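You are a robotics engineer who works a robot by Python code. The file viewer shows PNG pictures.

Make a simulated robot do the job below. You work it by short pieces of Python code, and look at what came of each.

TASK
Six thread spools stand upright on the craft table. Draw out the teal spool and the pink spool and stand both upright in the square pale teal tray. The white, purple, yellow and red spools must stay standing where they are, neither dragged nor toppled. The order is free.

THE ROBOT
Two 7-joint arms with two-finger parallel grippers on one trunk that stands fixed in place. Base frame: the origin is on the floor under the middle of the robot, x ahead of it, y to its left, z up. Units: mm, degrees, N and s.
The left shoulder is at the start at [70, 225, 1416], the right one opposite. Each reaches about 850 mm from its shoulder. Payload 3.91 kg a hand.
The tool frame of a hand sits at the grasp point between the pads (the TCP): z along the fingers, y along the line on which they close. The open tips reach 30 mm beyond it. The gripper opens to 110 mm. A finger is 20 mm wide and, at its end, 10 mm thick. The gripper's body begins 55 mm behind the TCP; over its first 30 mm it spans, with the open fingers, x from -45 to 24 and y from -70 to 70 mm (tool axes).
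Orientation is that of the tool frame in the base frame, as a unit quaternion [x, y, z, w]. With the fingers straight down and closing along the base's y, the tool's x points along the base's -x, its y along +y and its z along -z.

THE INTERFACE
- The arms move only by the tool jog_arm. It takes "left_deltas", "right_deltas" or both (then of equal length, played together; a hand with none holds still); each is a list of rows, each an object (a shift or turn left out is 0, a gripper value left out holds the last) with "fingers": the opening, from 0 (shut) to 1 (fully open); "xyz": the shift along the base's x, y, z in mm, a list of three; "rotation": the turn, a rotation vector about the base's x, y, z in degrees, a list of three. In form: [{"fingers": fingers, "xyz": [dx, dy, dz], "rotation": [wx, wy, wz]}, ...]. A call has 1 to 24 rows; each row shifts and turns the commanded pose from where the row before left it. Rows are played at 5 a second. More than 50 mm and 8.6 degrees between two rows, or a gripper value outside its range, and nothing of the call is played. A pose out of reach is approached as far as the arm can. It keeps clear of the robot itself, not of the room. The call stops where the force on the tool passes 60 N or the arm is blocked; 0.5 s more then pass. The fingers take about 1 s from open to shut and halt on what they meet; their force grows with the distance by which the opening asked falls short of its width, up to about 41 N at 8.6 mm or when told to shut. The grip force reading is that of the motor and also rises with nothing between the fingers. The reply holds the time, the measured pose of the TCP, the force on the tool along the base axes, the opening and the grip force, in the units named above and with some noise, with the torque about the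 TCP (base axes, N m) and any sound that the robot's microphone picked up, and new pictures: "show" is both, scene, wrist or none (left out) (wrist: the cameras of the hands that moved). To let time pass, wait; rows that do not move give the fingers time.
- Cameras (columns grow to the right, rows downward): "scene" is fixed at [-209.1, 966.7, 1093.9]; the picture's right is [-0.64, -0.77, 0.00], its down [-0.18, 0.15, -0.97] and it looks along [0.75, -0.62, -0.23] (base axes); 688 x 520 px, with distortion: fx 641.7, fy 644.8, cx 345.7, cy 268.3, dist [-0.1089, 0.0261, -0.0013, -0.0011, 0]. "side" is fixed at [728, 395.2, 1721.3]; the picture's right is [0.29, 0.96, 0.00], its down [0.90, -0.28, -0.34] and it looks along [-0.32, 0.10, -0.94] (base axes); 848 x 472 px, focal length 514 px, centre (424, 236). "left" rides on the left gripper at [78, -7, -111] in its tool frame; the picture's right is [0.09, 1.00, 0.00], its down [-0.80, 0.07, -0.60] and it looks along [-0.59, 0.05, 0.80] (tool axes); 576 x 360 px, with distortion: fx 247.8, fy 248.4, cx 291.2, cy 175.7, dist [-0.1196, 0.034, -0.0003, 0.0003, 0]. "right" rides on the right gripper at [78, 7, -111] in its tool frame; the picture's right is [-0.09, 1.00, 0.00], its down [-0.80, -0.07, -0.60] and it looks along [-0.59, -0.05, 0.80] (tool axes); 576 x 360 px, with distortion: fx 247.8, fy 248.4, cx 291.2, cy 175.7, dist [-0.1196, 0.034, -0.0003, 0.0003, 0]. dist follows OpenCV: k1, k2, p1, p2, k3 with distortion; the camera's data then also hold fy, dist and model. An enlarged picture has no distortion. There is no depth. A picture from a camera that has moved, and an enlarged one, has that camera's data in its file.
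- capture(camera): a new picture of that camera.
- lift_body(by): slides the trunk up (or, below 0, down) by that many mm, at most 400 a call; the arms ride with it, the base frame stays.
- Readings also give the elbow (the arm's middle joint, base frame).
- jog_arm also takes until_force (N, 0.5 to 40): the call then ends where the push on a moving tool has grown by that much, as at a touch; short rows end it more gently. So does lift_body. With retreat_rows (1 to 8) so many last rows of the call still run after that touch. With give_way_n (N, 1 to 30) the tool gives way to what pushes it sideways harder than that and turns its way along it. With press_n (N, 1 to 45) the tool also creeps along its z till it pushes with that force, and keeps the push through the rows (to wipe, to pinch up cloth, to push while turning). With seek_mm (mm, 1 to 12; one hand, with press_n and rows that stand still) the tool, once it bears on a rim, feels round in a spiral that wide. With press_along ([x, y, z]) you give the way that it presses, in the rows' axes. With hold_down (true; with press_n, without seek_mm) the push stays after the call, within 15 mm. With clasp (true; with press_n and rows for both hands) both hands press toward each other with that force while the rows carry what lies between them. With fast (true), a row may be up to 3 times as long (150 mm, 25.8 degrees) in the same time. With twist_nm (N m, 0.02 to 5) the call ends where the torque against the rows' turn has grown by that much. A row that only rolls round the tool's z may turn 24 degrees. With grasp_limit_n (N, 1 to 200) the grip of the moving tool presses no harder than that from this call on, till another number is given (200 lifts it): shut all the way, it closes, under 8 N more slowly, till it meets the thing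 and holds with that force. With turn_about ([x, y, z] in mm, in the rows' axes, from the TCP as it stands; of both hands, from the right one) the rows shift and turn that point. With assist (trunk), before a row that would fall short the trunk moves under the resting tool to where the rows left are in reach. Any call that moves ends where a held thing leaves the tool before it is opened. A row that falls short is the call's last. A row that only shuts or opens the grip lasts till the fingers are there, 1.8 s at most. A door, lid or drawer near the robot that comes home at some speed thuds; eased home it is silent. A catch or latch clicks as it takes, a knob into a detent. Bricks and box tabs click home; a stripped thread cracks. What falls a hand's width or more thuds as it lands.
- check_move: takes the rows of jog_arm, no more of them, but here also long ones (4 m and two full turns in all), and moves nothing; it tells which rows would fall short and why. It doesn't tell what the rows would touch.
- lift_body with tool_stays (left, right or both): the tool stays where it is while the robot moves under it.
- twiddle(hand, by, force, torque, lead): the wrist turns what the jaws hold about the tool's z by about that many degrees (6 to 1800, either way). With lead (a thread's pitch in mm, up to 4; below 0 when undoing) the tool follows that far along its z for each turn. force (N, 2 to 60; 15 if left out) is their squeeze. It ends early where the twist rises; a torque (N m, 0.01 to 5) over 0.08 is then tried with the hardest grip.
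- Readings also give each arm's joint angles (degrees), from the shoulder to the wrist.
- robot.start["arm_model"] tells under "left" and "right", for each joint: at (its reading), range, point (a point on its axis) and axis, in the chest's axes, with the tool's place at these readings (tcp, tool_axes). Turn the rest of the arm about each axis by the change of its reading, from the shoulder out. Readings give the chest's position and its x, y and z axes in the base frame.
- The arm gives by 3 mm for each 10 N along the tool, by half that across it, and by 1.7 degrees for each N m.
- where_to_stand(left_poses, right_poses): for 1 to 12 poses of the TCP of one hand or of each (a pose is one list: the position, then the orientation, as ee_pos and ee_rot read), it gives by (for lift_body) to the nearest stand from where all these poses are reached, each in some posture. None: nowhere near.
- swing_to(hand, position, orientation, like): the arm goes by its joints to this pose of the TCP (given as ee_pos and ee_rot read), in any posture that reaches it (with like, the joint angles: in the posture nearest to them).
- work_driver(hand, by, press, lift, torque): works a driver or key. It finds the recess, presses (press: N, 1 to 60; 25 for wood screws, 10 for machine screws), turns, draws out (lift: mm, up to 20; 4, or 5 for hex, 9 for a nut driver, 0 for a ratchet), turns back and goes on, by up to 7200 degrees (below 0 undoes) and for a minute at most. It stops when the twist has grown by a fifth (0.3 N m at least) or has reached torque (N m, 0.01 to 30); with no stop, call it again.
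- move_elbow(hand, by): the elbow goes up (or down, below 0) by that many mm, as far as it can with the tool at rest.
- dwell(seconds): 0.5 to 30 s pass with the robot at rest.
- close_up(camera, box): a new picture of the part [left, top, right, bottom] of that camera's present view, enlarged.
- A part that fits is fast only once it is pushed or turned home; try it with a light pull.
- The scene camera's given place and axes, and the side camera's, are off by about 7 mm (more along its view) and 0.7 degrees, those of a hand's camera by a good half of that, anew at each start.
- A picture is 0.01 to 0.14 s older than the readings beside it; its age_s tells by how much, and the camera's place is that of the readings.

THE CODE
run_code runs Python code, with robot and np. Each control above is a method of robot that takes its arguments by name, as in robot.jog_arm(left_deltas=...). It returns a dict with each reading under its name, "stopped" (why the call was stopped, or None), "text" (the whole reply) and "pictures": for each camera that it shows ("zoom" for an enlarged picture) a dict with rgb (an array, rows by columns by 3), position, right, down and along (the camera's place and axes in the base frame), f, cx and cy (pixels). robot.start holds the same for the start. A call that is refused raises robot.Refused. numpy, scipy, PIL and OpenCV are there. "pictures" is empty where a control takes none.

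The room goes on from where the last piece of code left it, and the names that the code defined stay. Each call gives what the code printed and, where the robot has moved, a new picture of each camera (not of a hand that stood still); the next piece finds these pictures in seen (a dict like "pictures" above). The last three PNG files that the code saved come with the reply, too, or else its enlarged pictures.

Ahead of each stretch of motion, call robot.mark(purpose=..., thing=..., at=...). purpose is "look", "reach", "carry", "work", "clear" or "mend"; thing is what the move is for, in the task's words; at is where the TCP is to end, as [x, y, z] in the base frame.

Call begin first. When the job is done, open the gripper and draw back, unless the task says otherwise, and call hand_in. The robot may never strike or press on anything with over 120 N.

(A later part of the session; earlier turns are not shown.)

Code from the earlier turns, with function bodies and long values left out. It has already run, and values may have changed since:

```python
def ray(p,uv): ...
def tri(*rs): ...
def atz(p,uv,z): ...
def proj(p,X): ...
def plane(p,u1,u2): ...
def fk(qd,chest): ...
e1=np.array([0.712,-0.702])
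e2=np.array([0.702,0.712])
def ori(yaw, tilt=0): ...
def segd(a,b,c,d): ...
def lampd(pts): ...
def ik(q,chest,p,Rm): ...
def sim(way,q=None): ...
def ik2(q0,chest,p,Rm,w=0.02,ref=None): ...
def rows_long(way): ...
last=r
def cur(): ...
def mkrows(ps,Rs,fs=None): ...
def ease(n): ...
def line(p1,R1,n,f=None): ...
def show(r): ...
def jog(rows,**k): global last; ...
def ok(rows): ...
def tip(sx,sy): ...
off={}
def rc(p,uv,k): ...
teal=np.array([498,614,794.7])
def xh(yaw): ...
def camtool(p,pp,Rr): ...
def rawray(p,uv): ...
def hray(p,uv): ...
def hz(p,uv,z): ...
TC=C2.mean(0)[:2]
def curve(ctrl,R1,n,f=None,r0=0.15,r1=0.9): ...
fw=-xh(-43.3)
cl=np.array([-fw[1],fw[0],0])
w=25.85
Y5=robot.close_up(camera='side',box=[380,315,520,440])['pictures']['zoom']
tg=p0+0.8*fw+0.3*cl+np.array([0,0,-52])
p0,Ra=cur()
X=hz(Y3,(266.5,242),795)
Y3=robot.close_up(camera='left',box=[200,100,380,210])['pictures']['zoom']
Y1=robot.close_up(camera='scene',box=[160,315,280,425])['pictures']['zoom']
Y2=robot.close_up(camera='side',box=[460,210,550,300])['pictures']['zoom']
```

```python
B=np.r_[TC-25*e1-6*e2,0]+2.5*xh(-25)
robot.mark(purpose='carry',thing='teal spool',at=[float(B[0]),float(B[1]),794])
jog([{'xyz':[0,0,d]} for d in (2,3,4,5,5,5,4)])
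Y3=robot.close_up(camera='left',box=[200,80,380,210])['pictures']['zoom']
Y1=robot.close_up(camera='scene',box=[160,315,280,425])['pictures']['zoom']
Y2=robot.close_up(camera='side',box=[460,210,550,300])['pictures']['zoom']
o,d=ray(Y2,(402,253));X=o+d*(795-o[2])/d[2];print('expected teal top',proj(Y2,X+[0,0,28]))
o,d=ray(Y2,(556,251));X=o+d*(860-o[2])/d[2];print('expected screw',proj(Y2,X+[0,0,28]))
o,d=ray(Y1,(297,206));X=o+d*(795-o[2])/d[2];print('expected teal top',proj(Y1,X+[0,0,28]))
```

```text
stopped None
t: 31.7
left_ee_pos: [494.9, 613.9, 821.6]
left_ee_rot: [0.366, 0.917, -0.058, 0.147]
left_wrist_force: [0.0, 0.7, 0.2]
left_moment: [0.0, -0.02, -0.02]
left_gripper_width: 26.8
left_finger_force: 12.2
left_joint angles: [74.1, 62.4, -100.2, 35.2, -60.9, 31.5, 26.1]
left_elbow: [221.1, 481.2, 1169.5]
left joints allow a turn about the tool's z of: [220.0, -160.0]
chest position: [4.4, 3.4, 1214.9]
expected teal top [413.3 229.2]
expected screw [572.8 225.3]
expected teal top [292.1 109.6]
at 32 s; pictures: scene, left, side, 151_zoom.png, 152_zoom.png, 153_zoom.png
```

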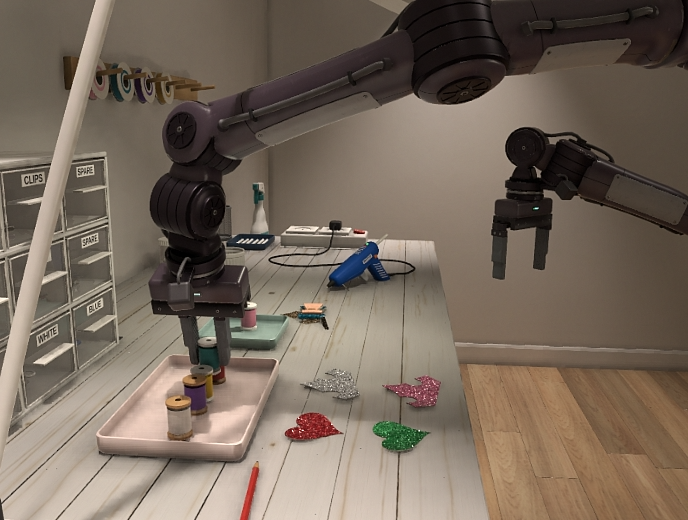

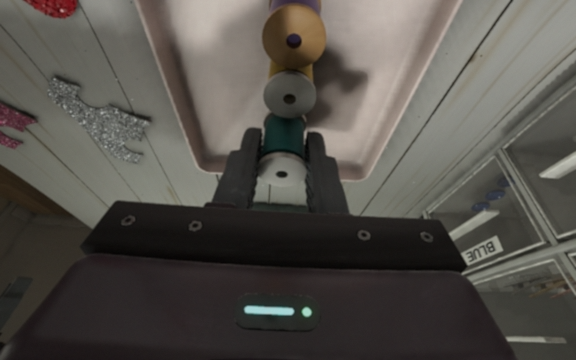

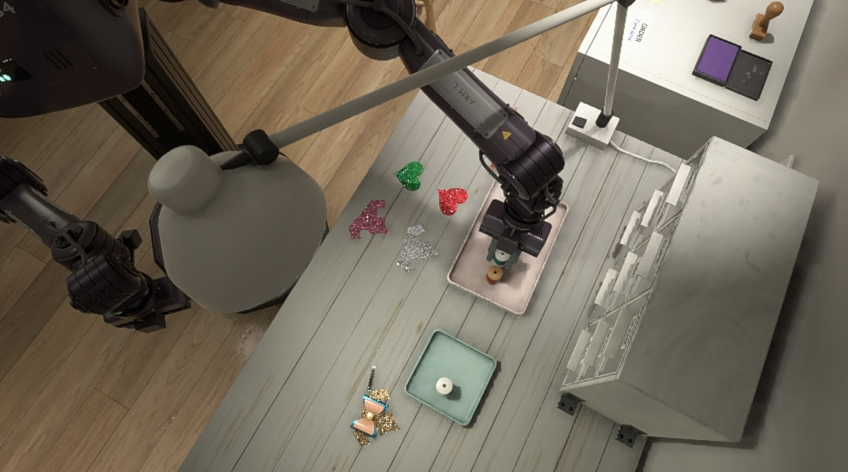

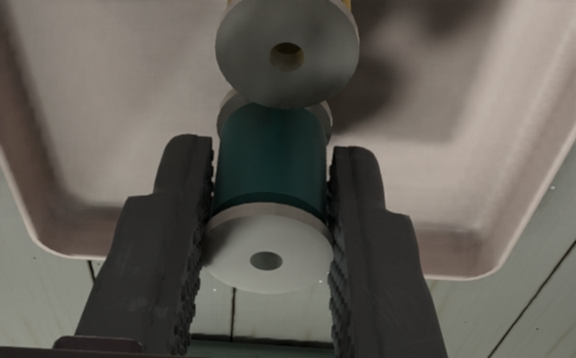

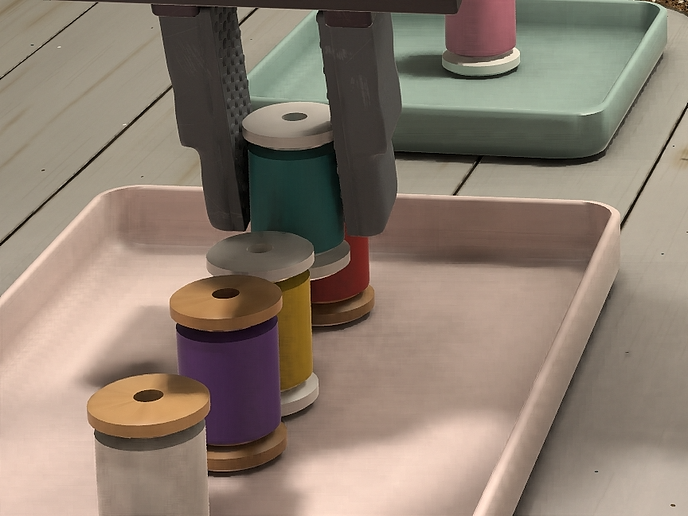

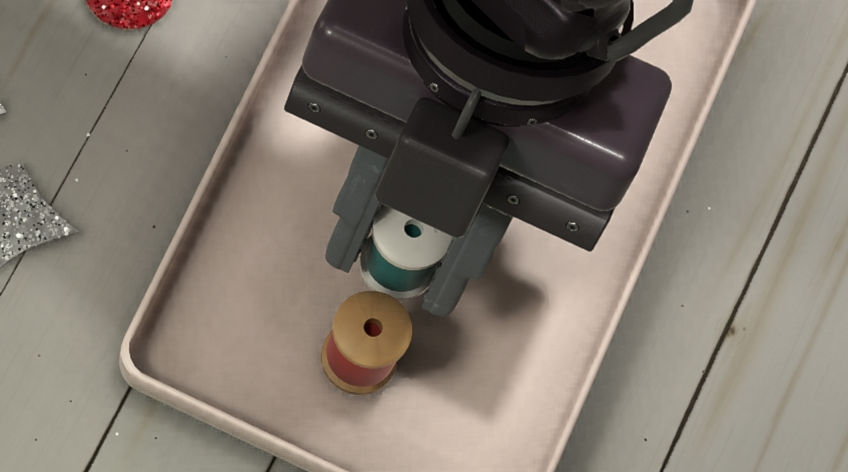

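```python
pk2=tri(rc(Y5,(403,267.5),'Y2'),(np.array([0,0,795.]),np.array([1.,0,0])))[0] if False else atz(Y5,(403,267.5),797.5)+off['Y2']
print('pink in tray',pk2,'B',B,np.linalg.norm((pk2-B)[:2]))
p0,Ra=cur();up=np.array([0,0,1.])
pre=[{'xyz':[float(x) for x in -l*cl+u*up]} for l,u in ((1,3),(3,3),(5,3),(7,4),(8,6),(7,9))]
p1=p0+np.sum([r_['xyz'] for r_ in pre],0)
keep=last;last=dict(last);last['left_ee_pos']=p1
E=np.array([B[0]-2,B[1]+1,808])
rows,ps=curve([p1-6*cl+12*up+8*fw,p1+70*fw+10*up,E-15*fw+36*up,E],ori(-25,18),13,r0=0.1,r1=0.9)
last=keep;print(p1,ps)
rows=pre+rows
if ok(rows+[{'xyz':[0,0,-25]}]):
    robot.mark(purpose='carry',thing='teal spool',at=[float(B[0]),float(B[1]),794])
    jog(rows)
    Y1=robot.close_up(camera='scene',box=[180,280,310,370])['pictures']['zoom']
    Y2=robot.close_up(camera='side',box=[440,170,580,320])['pictures']['zoom']
    Y3=robot.close_up(camera='left',box=[200,100,380,210])['pictures']['zoom']
```

```text
pink in tray [686.2 440.1 794.7] B [647.2 472.6   0. ] 50.81873695945514
[473.6 591.3 849.6] [[473.6 591.3 849.6]
 [475.9 585.8 854.8]
 [483.5 576.6 859.2]
 [496.  565.5 860.7]
 [511.9 553.7 859.9]
 [530.3 541.8 858.1]
 [550.3 529.9 855.7]
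 [570.9 518.3 853. ]
 [591.1 507.2 849.7]
 [609.7 496.8 844.1]
 [625.1 487.6 835.7]
 [636.1 480.6 825.3]
 [642.4 476.  815.1]
 [645.2 473.6 808. ]]
every row is in reach
stopped None
t: 36.9
left_ee_pos: [643.5, 476.0, 807.7]
left_ee_rot: [0.212, 0.965, -0.033, 0.151]
left_wrist_force: [0.6, 0.1, 0.8]
left_moment: [0.03, -0.03, -0.02]
left_gripper_width: 26.8
left_finger_force: 11.9
left_joint angles: [74.5, 36.7, -97.6, 22.1, -56.4, 20.7, 57.3]
left_elbow: [310.3, 389.6, 1145.7]
left joints allow a turn about the tool's z of: [270.0, -120.0]
chest position: [4.7, 3.0, 1216.9]
at 37 s; pictures: scene, left, side, 157_zoom.png, 158_zoom.png, 159_zoom.png
```

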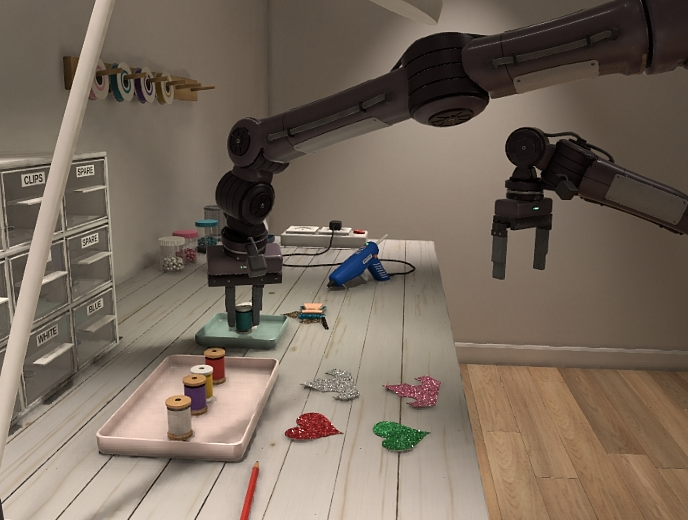

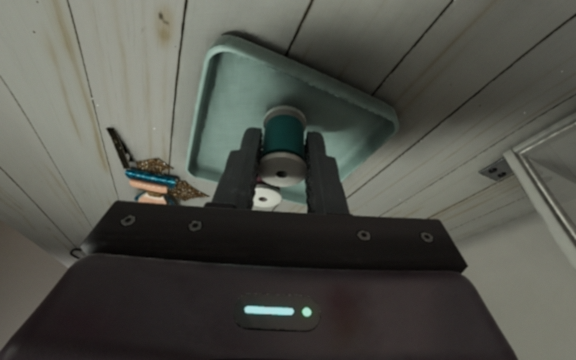

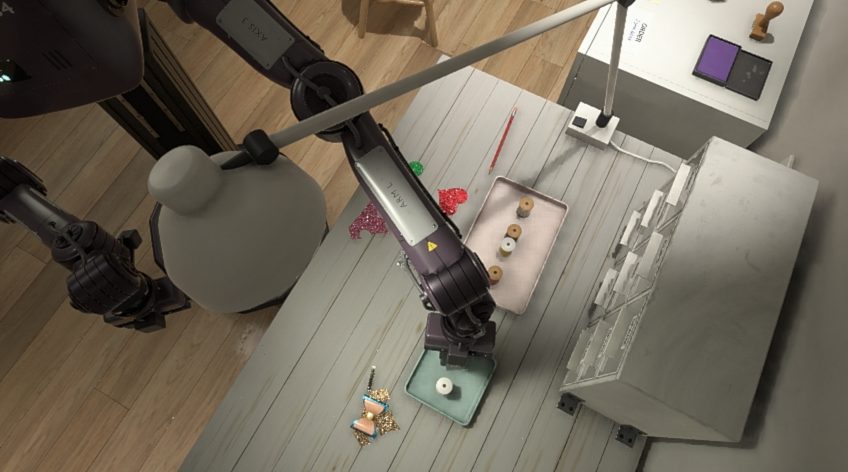

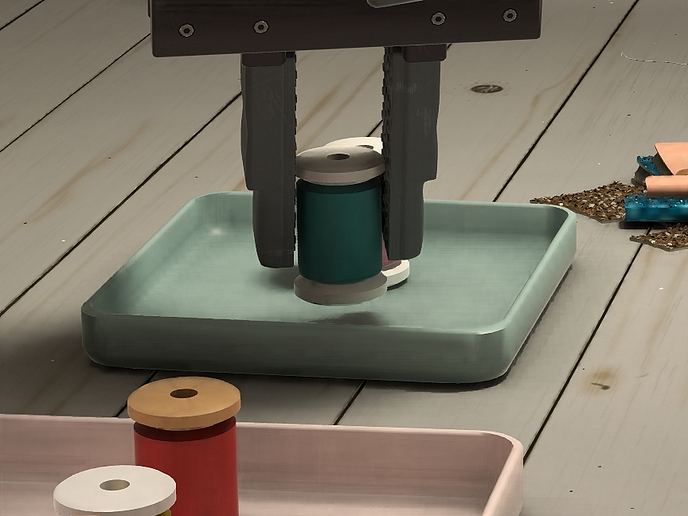

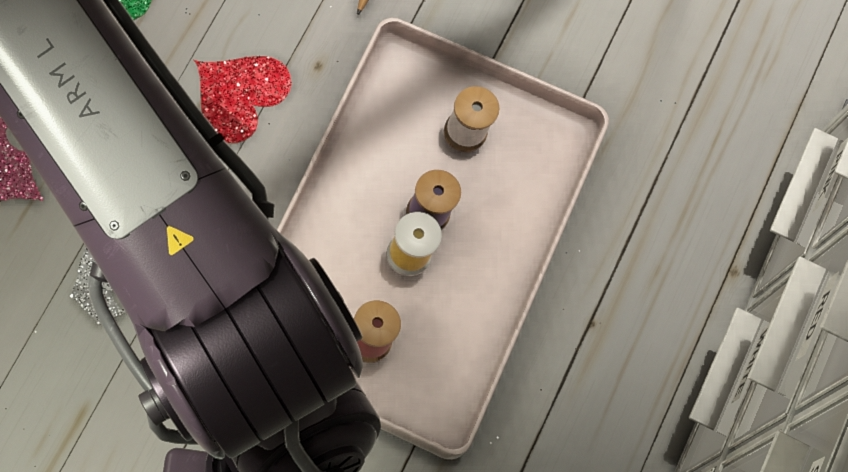

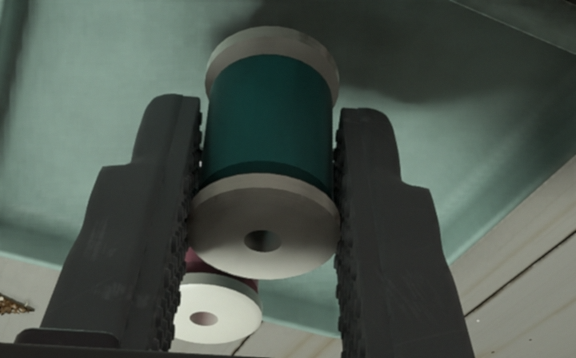

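```python
rows=[{'xyz':[1.2,-1.2,-4]},{'xyz':[0.8,-0.8,-4]}]+[{'xyz':[0,0,-d]} for d in (2.5,1.5,1.5,1.5,1.5,1.5,1.5,1.5)]
robot.mark(purpose='carry',thing='teal spool',at=[646,474,794])
jog(rows,until_force=2.0)
Y1=robot.close_up(camera='scene',box=[180,280,310,370])['pictures']['zoom']
Y3=robot.close_up(camera='left',box=[200,80,380,210])['pictures']['zoom']
```

```text
stopped stopped in row 7 (left hand): the force on the tool changed by as much as was asked; the commanded pose now lies on the row's line, as far along as the tool got
t: 38.8
left_ee_pos: [646.3, 474.2, 795.9]
left_ee_rot: [0.212, 0.965, -0.033, 0.151]
left_wrist_force: [-0.1, 0.4, 0.1]
left_moment: [0.01, 0.02, -0.02]
left_gripper_width: 26.8
left_finger_force: 11.8
left_joint angles: [73.8, 32.8, -104.8, 17.0, -52.7, 27.3, 60.8]
left_elbow: [318.9, 372.4, 1136.8]
left joints allow a turn about the tool's z of: [270.0, -110.0]
chest position: [4.8, 2.8, 1216.9]
stopped in row 7 (left hand): the force on the tool changed by as much as was asked; the commanded pose now lies on the row's line, as far along as the tool got
at 39 s; pictures: scene, left, side, 162_zoom.png, 163_zoom.png
```

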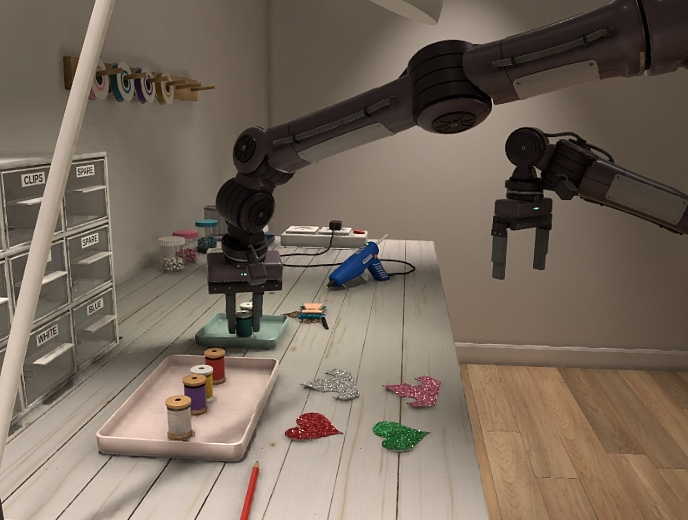

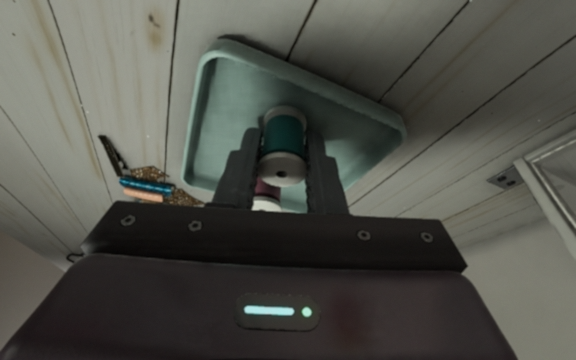

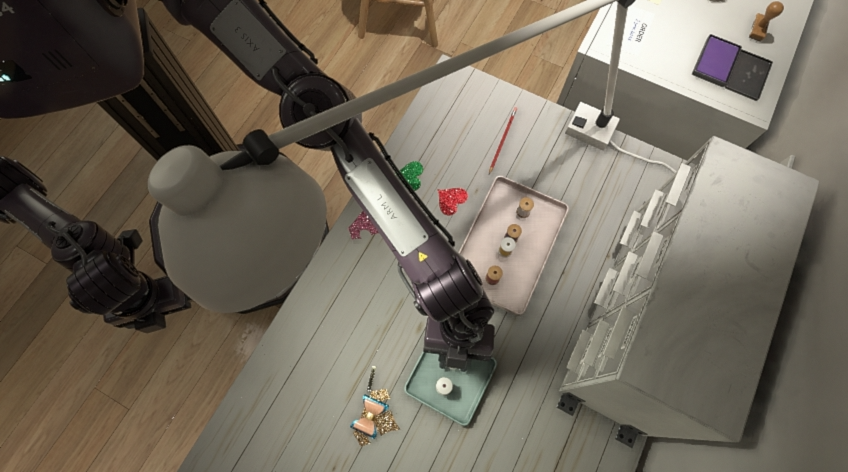

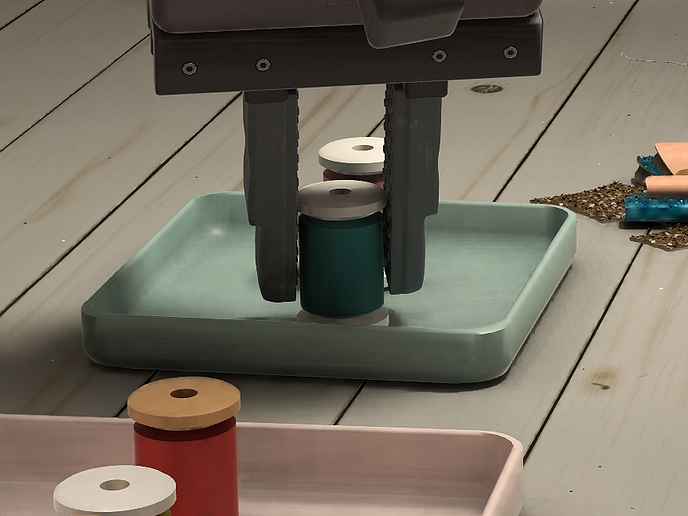

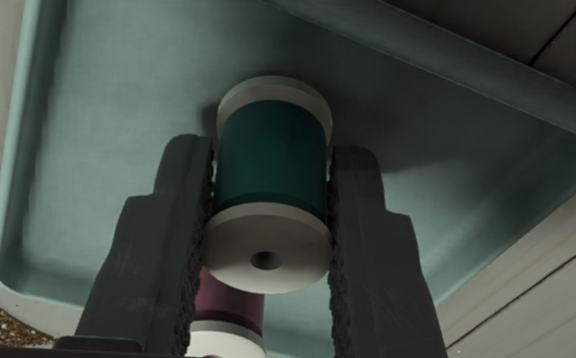

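```python
E=[565,455,885]
robot.mark(purpose='clear',thing='teal spool',at=E)
jog([{'fingers':0.42}])
p0,Ra=cur()
rows,ps=curve([p0+14*xh(-25)+75*up,E],None,9,f=(0.42,1.0),r0=0.4,r1=1.0);print(ps)
for r_ in rows: r_['fingers']=min(1.0,r_['fingers'])
if ok(rows):
    jog(rows)
    Y1=robot.close_up(camera='scene',box=[100,290,310,460])['pictures']['zoom']
    Y2=robot.close_up(camera='side',box=[440,170,580,320])['pictures']['zoom']
    Y5=robot.close_up(camera='side',box=[380,315,520,440])['pictures']['zoom']
```

```text
stopped None
t: 39.5
left_ee_pos: [645.8, 474.7, 795.7]
left_ee_rot: [0.212, 0.965, -0.034, 0.15]
left_wrist_force: [-0.6, 0.3, 0.4]
left_mean force: [0.08, -0.02, 0.08]
left_moment: [0.0, 0.02, -0.02]
left_gripper_width: 46.0
left_finger_force: 0.1
left_joint angles: [73.8, 32.8, -104.9, 16.9, -52.8, 27.5, 60.8]
left_elbow: [318.9, 372.4, 1136.8]
left joints allow a turn about the tool's z of: [270.0, -110.0]
chest position: [4.9, 2.8, 1216.9]
[[645.8 474.7 795.7]
 [644.4 475.2 803.1]
 [641.1 475.7 815.6]
 [635.2 475.6 831.1]
 [625.7 474.2 847.5]
 [612.8 471.1 862. ]
 [597.9 466.6 872.8]
 [583.5 461.7 879.6]
 [571.9 457.6 883.4]
 [565.  455.  885. ]]
every row is in reach
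stopped None
t: 42.4
left_ee_pos: [565.2, 455.4, 884.8]
left_ee_rot: [0.213, 0.964, -0.034, 0.153]
left_wrist_force: [-0.4, 0.5, -0.5]
left_moment: [0.02, 0.03, 0.02]
left_gripper_width: 109.9
left_finger_force: 0.0
left_joint angles: [77.7, 66.7, -87.2, 72.8, -63.3, 3.7, 71.1]
left_elbow: [205.7, 494.2, 1188.2]
left joints allow a turn about the tool's z of: [260.0, -110.0]
chest position: [4.2, 3.2, 1216.9]
at 42 s; pictures: scene, left, side, 168_zoom.png, 169_zoom.png, 170_zoom.png
```

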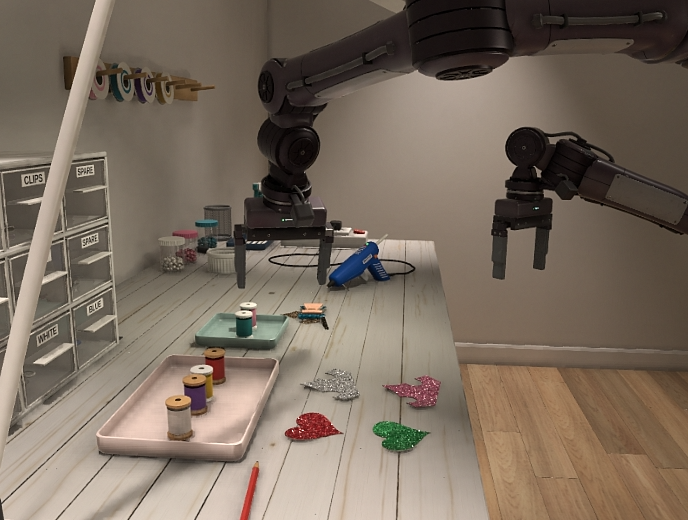

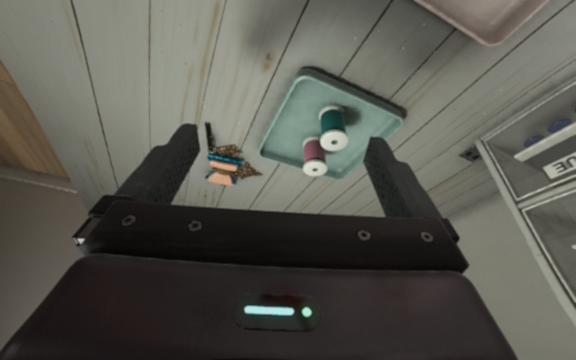

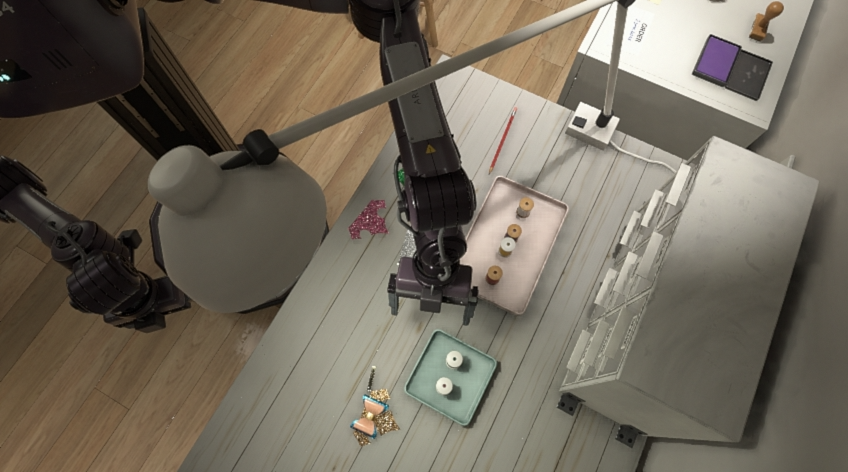

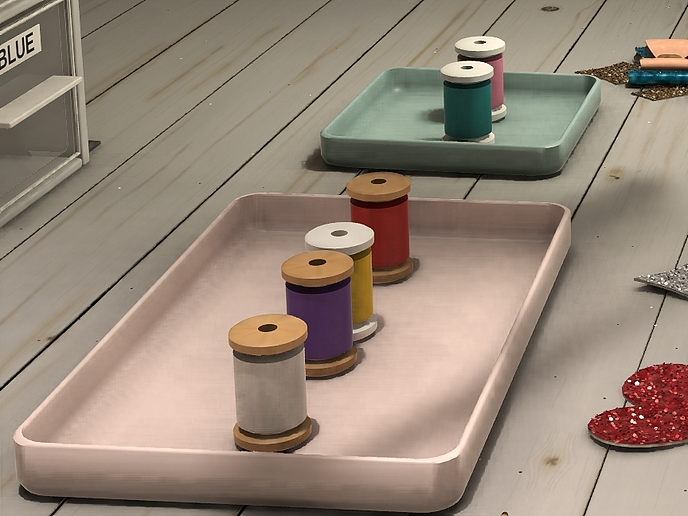

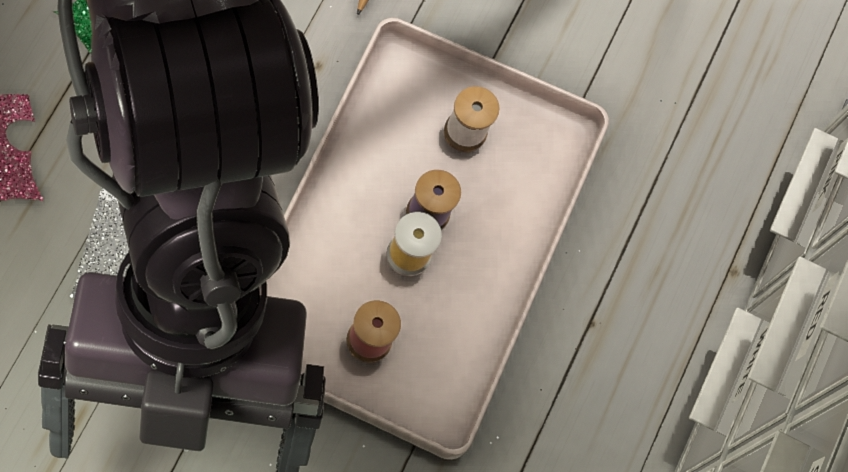

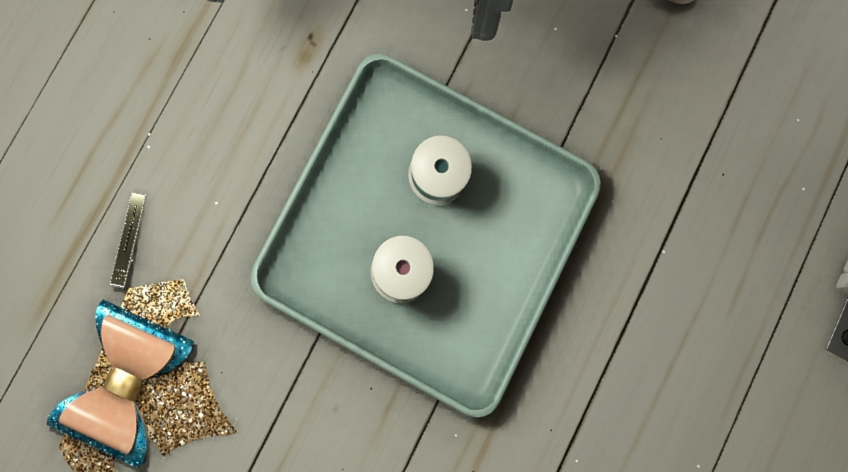

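Request:
hand_in()

```text
Handed in.
```

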